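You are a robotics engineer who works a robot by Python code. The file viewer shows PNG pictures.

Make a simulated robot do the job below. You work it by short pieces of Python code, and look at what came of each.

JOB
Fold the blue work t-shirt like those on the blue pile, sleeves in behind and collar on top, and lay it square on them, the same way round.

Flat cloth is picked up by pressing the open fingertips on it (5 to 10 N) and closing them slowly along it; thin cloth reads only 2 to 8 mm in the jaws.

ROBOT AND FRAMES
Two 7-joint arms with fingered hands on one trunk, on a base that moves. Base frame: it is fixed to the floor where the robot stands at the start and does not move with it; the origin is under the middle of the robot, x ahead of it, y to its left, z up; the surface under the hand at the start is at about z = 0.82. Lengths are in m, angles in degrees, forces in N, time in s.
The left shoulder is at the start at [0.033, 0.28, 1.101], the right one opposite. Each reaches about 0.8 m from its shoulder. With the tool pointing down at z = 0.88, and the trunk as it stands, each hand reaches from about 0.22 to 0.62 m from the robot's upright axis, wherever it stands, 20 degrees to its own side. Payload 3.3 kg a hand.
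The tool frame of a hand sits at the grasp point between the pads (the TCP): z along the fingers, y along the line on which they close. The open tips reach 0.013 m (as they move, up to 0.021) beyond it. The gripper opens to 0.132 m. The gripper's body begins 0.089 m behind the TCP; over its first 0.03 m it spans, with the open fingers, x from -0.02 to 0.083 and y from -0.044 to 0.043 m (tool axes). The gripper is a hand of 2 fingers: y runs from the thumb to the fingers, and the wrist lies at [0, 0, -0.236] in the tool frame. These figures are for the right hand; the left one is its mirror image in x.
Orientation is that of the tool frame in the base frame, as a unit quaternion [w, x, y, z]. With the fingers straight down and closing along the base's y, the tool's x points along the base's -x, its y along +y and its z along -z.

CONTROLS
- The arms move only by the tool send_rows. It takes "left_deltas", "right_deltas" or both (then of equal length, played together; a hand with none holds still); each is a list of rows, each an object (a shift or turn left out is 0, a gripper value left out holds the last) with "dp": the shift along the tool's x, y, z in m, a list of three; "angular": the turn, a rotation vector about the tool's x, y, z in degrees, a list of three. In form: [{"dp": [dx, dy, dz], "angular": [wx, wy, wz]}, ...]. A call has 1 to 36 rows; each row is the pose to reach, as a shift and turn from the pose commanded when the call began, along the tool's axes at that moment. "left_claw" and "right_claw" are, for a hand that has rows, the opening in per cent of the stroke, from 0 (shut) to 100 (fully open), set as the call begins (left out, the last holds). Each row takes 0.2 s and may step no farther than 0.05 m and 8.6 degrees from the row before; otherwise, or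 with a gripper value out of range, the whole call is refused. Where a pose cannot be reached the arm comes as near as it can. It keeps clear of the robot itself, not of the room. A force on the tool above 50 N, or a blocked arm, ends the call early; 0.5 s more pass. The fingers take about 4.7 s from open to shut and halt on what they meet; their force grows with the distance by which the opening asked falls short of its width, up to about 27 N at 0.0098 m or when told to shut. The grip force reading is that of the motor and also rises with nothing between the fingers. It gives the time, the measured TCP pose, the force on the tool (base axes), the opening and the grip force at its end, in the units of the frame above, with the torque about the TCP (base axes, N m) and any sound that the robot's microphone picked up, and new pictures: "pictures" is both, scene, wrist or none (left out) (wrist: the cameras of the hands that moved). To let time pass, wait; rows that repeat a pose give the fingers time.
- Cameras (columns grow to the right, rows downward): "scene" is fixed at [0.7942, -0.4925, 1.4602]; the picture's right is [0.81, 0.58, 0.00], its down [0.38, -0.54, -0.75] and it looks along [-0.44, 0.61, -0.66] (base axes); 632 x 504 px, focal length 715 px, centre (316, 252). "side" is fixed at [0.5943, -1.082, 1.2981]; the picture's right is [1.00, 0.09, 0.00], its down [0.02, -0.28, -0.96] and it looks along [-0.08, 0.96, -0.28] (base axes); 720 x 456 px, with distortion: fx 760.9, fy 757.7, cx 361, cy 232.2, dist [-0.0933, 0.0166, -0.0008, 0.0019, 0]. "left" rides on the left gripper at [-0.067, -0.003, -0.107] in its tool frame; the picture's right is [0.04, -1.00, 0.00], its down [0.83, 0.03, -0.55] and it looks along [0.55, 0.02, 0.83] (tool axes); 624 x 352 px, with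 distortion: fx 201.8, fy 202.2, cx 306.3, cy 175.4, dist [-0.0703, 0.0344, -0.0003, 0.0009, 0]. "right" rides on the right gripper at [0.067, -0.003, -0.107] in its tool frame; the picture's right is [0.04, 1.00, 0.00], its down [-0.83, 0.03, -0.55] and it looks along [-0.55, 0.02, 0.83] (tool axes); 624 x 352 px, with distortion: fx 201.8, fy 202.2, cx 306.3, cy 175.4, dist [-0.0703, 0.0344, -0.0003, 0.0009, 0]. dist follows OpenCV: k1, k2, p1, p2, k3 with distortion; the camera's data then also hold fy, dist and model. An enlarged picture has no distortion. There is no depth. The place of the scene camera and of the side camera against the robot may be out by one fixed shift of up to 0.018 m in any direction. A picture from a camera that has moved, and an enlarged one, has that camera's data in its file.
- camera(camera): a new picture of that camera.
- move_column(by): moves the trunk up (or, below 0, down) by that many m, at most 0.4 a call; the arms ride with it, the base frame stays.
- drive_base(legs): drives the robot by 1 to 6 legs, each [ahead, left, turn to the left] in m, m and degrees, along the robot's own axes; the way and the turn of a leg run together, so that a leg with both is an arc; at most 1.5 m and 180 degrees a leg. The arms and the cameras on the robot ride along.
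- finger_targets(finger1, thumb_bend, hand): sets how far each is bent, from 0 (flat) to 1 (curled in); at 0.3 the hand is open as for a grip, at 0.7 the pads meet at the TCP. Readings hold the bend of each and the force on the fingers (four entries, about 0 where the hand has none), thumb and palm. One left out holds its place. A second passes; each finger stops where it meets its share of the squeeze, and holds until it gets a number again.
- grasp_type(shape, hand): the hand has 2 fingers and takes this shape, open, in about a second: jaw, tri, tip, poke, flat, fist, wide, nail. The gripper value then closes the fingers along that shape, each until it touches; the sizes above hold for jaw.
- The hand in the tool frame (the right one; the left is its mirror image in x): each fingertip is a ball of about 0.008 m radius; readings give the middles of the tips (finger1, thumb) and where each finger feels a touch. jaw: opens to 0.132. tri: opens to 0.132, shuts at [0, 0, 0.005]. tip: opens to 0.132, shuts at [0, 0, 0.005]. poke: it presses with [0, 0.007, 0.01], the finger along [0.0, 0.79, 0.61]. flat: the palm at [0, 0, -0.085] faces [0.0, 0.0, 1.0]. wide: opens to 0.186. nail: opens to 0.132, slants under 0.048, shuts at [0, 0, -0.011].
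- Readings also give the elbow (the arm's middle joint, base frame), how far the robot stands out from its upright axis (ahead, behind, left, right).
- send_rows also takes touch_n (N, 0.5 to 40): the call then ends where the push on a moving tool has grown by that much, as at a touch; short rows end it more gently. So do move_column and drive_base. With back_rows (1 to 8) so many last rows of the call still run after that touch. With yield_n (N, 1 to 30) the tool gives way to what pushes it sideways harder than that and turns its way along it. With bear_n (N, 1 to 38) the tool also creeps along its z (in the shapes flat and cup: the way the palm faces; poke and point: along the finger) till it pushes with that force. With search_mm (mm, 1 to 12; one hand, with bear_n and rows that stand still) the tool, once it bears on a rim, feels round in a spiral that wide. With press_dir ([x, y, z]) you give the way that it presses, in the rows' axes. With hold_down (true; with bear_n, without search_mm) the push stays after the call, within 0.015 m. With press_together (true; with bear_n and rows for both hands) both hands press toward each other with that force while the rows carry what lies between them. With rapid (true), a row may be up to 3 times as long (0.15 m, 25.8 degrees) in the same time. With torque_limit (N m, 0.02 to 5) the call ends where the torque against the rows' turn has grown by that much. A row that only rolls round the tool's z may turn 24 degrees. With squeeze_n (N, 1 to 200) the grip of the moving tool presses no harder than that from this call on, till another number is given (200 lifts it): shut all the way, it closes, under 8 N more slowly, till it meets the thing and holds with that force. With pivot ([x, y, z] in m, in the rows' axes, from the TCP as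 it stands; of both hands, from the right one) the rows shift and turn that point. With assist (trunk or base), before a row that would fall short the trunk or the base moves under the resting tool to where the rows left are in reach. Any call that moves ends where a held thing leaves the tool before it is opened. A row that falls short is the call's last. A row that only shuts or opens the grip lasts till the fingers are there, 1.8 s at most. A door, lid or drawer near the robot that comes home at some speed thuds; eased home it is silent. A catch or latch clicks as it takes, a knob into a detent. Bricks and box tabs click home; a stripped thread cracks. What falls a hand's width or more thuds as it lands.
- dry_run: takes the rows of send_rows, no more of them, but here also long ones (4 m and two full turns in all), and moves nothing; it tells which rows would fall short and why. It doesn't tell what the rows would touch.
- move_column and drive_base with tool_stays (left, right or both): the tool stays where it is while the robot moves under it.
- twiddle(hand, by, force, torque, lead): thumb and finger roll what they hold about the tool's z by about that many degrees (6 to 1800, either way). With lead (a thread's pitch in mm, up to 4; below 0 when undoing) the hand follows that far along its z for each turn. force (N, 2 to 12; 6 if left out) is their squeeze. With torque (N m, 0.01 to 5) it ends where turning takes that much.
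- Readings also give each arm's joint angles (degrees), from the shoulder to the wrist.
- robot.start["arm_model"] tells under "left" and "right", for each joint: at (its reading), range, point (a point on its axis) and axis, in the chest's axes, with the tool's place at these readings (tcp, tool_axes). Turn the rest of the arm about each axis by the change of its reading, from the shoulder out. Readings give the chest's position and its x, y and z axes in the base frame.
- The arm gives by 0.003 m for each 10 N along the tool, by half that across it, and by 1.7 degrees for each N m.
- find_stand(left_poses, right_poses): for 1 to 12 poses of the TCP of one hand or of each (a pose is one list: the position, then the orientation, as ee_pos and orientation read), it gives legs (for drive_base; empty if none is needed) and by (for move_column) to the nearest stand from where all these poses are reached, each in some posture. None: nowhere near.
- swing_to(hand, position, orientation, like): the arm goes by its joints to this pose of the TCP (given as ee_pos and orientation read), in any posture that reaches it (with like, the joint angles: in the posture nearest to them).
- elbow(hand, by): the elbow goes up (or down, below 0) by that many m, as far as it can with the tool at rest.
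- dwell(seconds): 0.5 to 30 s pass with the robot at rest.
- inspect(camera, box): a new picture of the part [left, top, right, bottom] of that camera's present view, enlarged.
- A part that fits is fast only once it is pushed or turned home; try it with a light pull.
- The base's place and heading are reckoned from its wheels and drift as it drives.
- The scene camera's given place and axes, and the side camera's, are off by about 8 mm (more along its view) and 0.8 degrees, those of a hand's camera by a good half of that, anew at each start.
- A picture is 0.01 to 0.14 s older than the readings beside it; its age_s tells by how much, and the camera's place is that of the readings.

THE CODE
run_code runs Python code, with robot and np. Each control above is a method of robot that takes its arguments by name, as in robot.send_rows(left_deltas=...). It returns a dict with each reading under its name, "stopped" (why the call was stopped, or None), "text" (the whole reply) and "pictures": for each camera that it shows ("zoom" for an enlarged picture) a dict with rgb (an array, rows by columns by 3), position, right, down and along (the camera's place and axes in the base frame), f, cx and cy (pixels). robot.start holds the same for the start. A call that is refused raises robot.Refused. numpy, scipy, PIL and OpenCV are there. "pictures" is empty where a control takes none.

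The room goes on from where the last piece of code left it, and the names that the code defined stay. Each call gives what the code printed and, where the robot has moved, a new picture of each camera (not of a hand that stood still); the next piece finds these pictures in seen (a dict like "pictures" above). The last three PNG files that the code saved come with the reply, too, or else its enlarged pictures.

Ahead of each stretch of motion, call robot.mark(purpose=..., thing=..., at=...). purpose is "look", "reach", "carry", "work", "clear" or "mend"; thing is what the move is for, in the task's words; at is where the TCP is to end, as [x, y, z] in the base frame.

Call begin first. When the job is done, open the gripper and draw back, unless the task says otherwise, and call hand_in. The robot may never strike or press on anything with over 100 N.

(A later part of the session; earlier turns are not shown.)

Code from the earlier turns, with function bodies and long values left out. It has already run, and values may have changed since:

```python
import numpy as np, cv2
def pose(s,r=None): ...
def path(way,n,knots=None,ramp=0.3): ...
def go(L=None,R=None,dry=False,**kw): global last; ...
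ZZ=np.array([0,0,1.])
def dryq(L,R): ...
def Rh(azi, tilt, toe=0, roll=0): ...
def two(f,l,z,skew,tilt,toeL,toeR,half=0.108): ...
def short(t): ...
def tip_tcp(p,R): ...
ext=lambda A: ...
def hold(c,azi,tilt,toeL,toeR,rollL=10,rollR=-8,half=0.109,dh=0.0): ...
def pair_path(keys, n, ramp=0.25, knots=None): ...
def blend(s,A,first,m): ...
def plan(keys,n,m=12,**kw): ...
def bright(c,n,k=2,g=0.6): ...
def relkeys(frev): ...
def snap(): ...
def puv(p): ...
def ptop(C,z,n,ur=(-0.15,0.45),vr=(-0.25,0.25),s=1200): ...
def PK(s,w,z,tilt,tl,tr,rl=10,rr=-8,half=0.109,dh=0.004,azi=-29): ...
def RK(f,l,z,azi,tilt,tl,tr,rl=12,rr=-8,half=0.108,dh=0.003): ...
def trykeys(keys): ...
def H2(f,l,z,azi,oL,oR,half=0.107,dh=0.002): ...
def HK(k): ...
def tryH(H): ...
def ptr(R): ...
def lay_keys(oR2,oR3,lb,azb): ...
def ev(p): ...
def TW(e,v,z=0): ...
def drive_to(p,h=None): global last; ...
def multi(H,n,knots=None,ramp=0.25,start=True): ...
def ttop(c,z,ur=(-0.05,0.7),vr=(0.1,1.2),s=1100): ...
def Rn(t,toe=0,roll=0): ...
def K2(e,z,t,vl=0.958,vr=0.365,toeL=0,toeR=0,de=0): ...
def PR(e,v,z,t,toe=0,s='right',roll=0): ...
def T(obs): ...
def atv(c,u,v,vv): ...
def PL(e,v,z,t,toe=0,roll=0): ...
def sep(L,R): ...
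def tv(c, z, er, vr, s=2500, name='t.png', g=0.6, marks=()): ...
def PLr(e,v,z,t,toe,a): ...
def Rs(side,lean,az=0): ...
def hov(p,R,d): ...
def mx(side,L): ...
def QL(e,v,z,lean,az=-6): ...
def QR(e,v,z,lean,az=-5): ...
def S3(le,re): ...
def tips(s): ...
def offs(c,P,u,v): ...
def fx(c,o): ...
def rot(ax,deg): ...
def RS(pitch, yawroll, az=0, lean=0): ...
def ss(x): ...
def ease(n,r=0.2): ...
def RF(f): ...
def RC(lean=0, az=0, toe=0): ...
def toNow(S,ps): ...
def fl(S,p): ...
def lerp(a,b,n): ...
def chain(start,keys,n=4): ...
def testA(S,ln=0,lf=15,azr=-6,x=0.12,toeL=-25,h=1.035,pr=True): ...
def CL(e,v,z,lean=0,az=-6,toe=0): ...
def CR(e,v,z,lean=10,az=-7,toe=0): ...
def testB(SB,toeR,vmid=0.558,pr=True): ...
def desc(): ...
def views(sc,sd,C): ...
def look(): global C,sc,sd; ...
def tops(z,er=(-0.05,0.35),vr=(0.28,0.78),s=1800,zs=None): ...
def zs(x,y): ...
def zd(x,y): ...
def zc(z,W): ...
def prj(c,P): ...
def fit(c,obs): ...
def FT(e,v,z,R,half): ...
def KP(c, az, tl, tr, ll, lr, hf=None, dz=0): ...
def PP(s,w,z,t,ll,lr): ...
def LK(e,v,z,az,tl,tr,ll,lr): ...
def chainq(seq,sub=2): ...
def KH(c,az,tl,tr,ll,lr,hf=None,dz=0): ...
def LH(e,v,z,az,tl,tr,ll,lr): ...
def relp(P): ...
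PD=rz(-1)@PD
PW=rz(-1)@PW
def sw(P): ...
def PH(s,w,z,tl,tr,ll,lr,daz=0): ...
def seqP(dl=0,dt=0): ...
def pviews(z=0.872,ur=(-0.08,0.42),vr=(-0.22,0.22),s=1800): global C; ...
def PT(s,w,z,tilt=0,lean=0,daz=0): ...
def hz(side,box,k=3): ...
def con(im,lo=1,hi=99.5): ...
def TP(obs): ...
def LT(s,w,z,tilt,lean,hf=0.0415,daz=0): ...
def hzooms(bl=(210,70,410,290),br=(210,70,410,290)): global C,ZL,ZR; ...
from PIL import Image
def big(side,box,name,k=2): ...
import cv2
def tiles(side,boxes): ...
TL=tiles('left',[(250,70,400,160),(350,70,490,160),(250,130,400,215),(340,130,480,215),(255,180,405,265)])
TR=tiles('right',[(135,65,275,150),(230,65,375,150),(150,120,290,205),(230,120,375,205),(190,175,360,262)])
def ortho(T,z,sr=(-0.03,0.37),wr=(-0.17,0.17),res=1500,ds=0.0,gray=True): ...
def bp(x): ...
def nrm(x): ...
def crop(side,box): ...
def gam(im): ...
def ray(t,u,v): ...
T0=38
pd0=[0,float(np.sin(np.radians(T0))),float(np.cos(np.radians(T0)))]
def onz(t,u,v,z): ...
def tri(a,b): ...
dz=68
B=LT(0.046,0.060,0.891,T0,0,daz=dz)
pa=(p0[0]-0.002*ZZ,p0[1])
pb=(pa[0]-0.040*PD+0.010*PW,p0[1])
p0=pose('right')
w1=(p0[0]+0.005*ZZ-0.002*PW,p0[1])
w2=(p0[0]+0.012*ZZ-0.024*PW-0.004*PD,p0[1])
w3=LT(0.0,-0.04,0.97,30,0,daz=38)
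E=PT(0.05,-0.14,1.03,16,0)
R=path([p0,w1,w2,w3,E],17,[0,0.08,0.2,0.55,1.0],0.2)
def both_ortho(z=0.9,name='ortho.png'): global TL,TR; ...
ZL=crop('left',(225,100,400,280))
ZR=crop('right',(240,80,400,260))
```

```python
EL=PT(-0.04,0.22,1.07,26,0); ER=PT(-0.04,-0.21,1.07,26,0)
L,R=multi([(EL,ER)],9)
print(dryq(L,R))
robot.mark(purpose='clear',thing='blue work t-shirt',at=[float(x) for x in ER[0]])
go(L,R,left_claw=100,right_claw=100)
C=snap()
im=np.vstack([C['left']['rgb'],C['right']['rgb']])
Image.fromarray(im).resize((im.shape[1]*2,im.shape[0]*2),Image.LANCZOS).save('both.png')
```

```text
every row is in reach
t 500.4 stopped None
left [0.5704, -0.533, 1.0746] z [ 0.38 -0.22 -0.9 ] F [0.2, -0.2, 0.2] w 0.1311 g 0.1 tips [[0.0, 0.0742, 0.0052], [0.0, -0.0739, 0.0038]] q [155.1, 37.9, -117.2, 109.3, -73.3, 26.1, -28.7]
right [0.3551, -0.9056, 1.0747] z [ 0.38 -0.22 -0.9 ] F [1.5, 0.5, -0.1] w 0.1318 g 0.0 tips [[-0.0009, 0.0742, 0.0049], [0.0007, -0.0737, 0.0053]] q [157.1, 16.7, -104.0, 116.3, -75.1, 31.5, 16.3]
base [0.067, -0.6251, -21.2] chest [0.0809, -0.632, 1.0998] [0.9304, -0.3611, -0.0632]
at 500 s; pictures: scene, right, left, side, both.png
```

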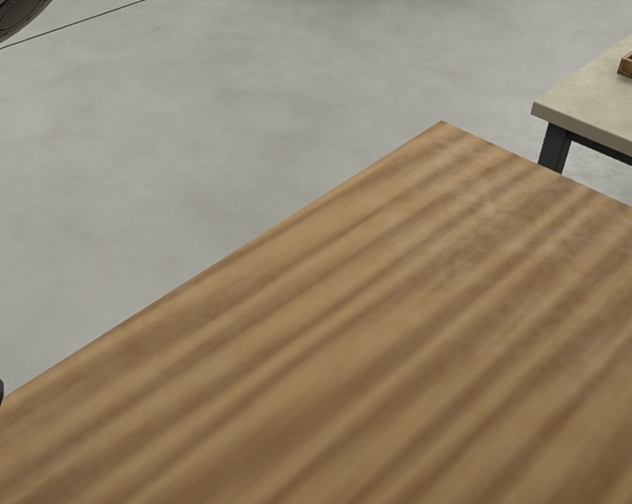

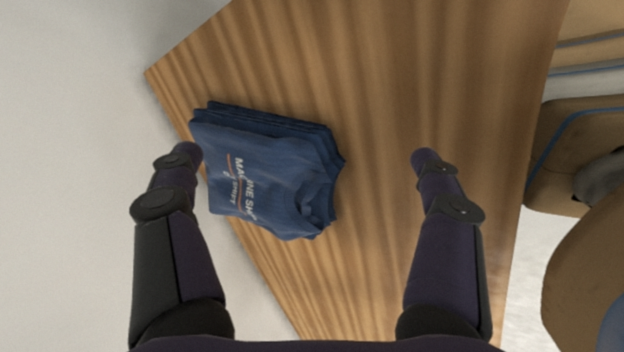

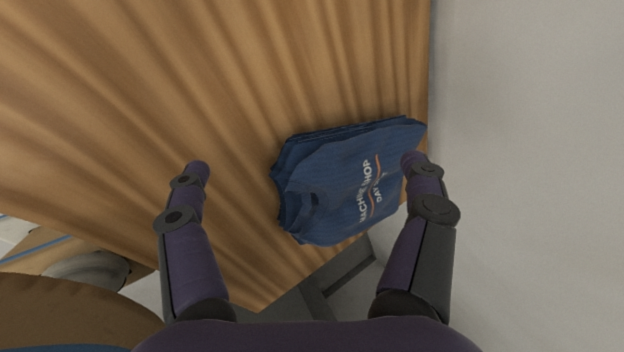

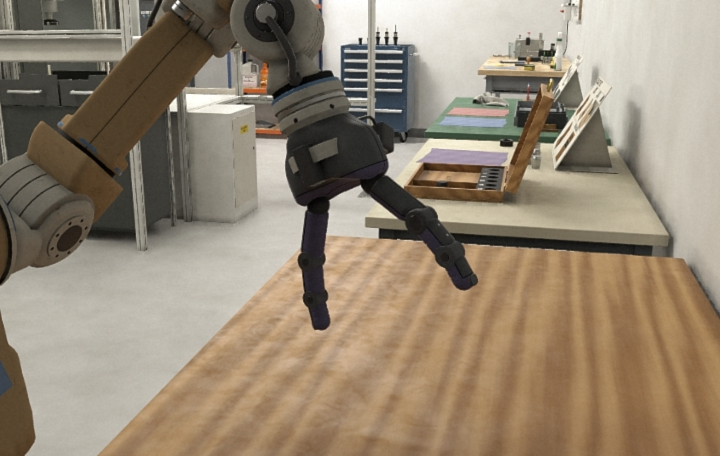

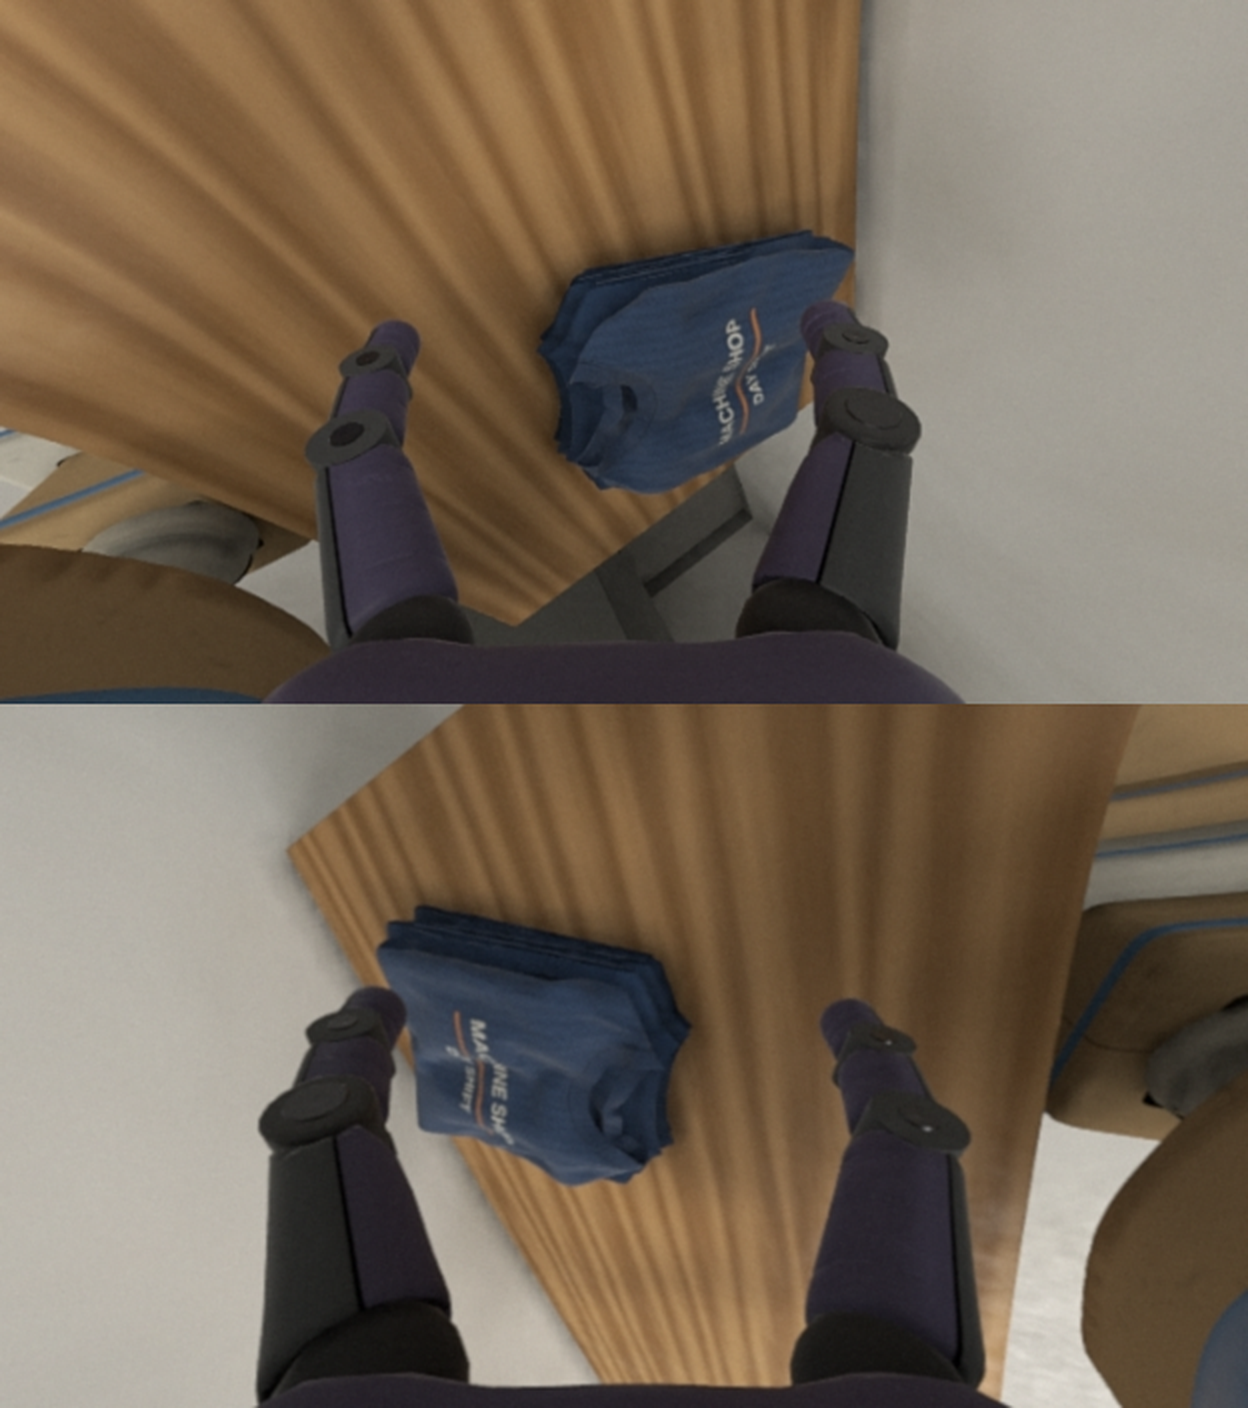

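```python
ZL=crop('left',(255,105,440,255))
Image.fromarray(gam(ZL['rgb'][:,300:1570])).save('zl3.png')
ZR=crop('right',(175,92,360,250))
Image.fromarray(gam(ZR['rgb'][:,300:1570])).save('zr3.png')
oL,_=ortho([ZL],0.9,sr=(-0.05,0.39),wr=(-0.19,0.19),res=1700,gray=False); oR,_=ortho([ZR],0.9,sr=(-0.05,0.39),wr=(-0.19,0.19),res=1700,gray=False)
Image.fromarray(gam(np.hstack([oL,oR]))).save('ortho.png')
```

```text
at 500 s; pictures: zl3.png, zr3.png, ortho.png
```

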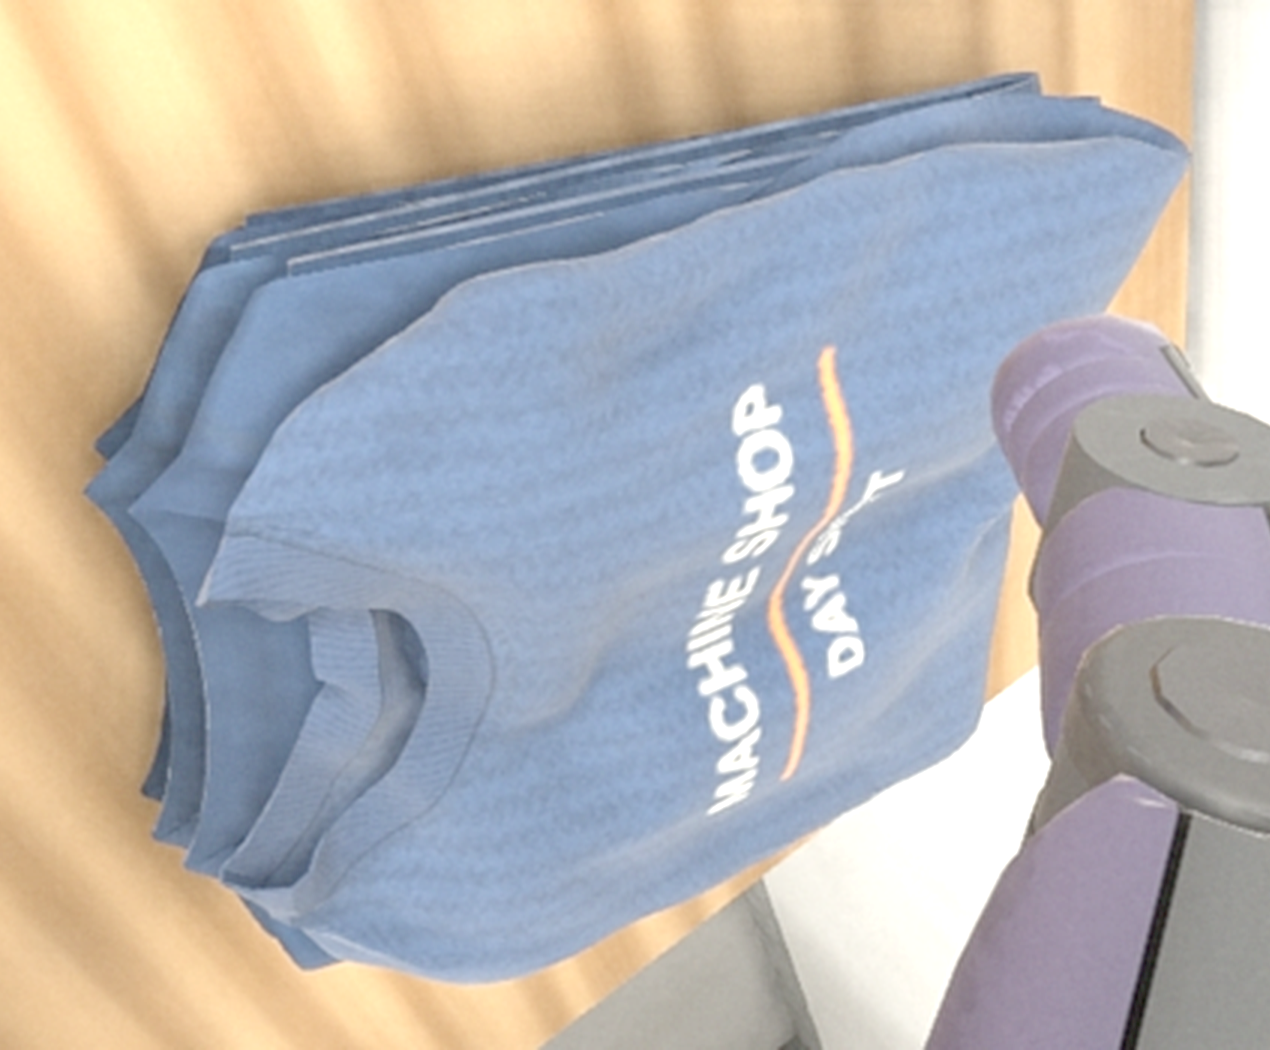

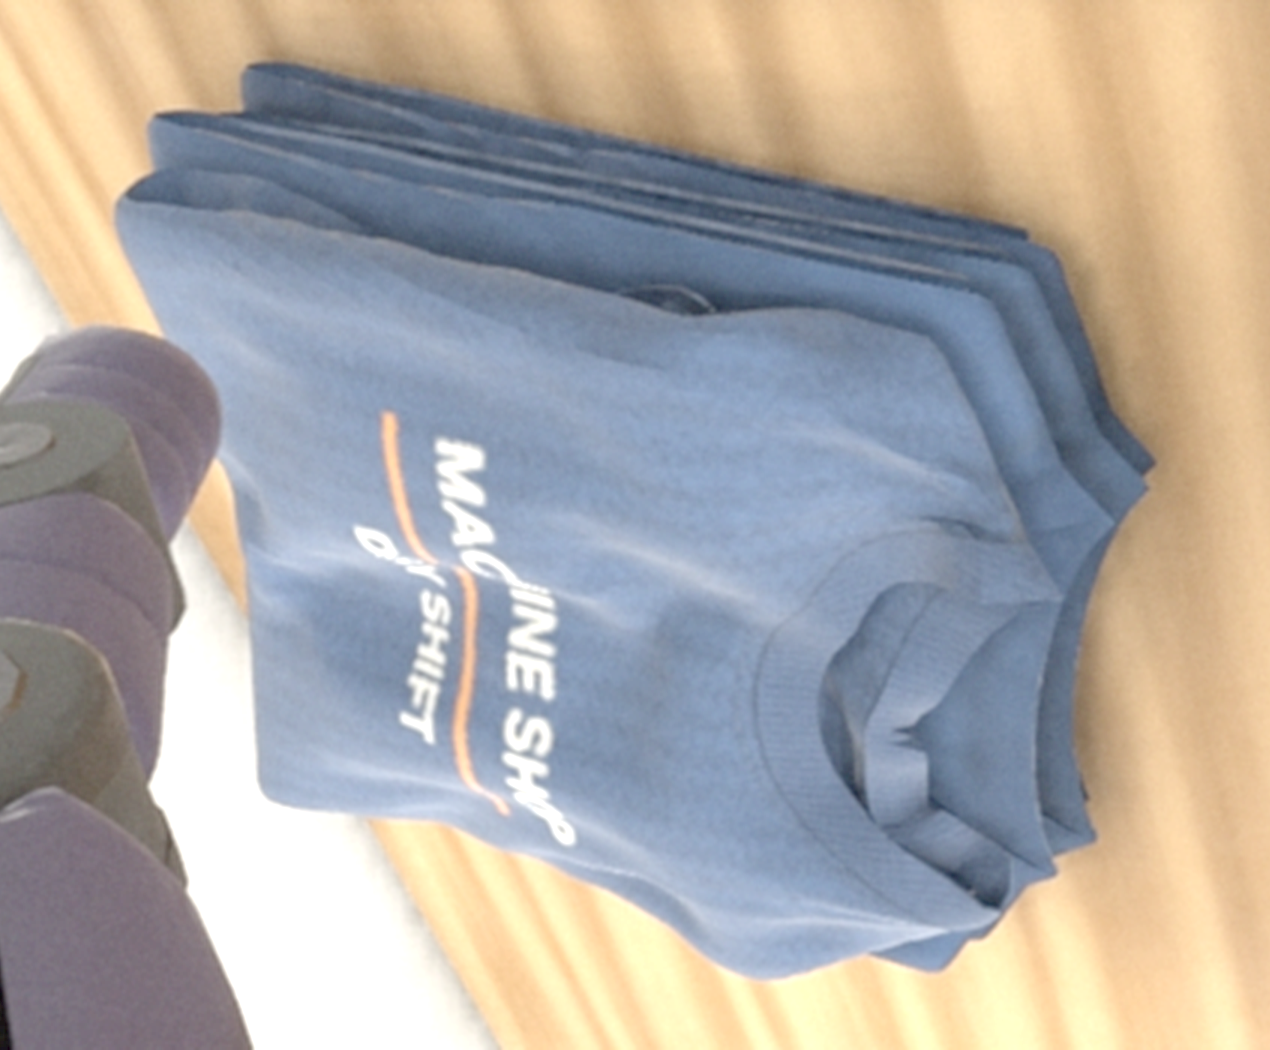

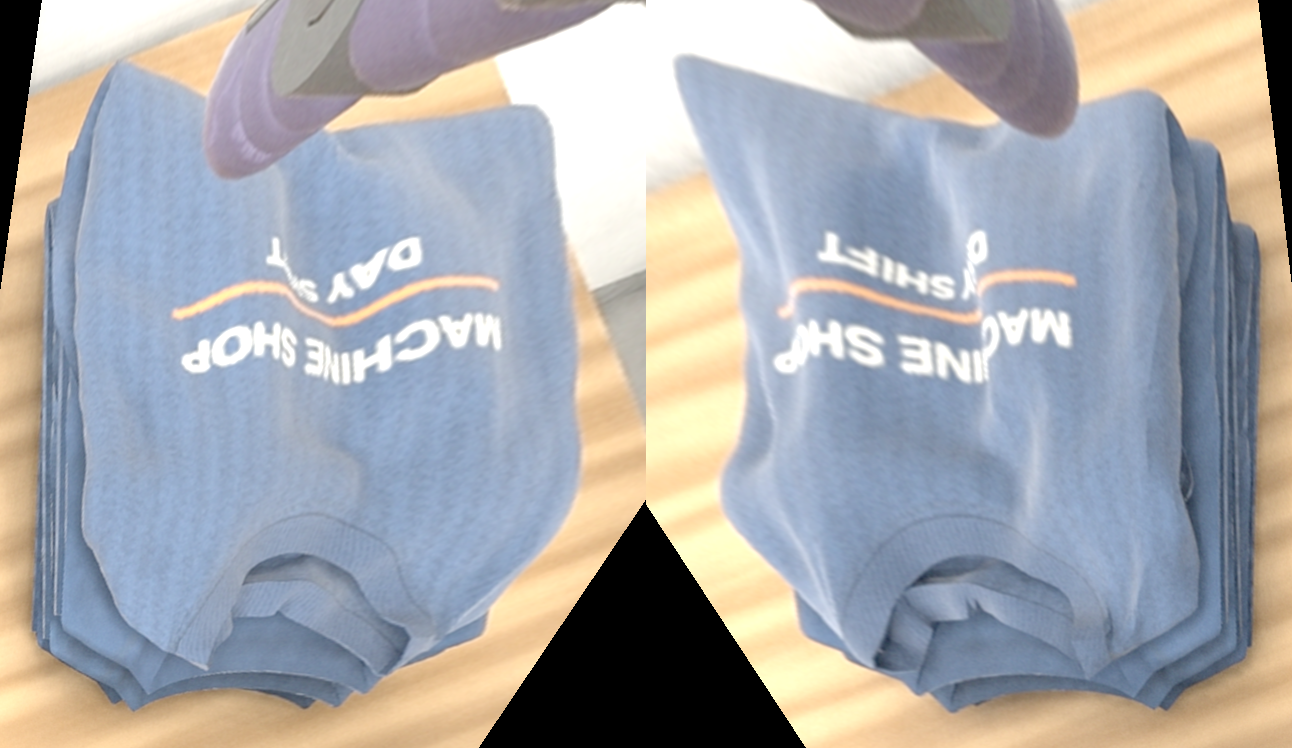

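Request:
hand_in()

```text
Handed in.
```

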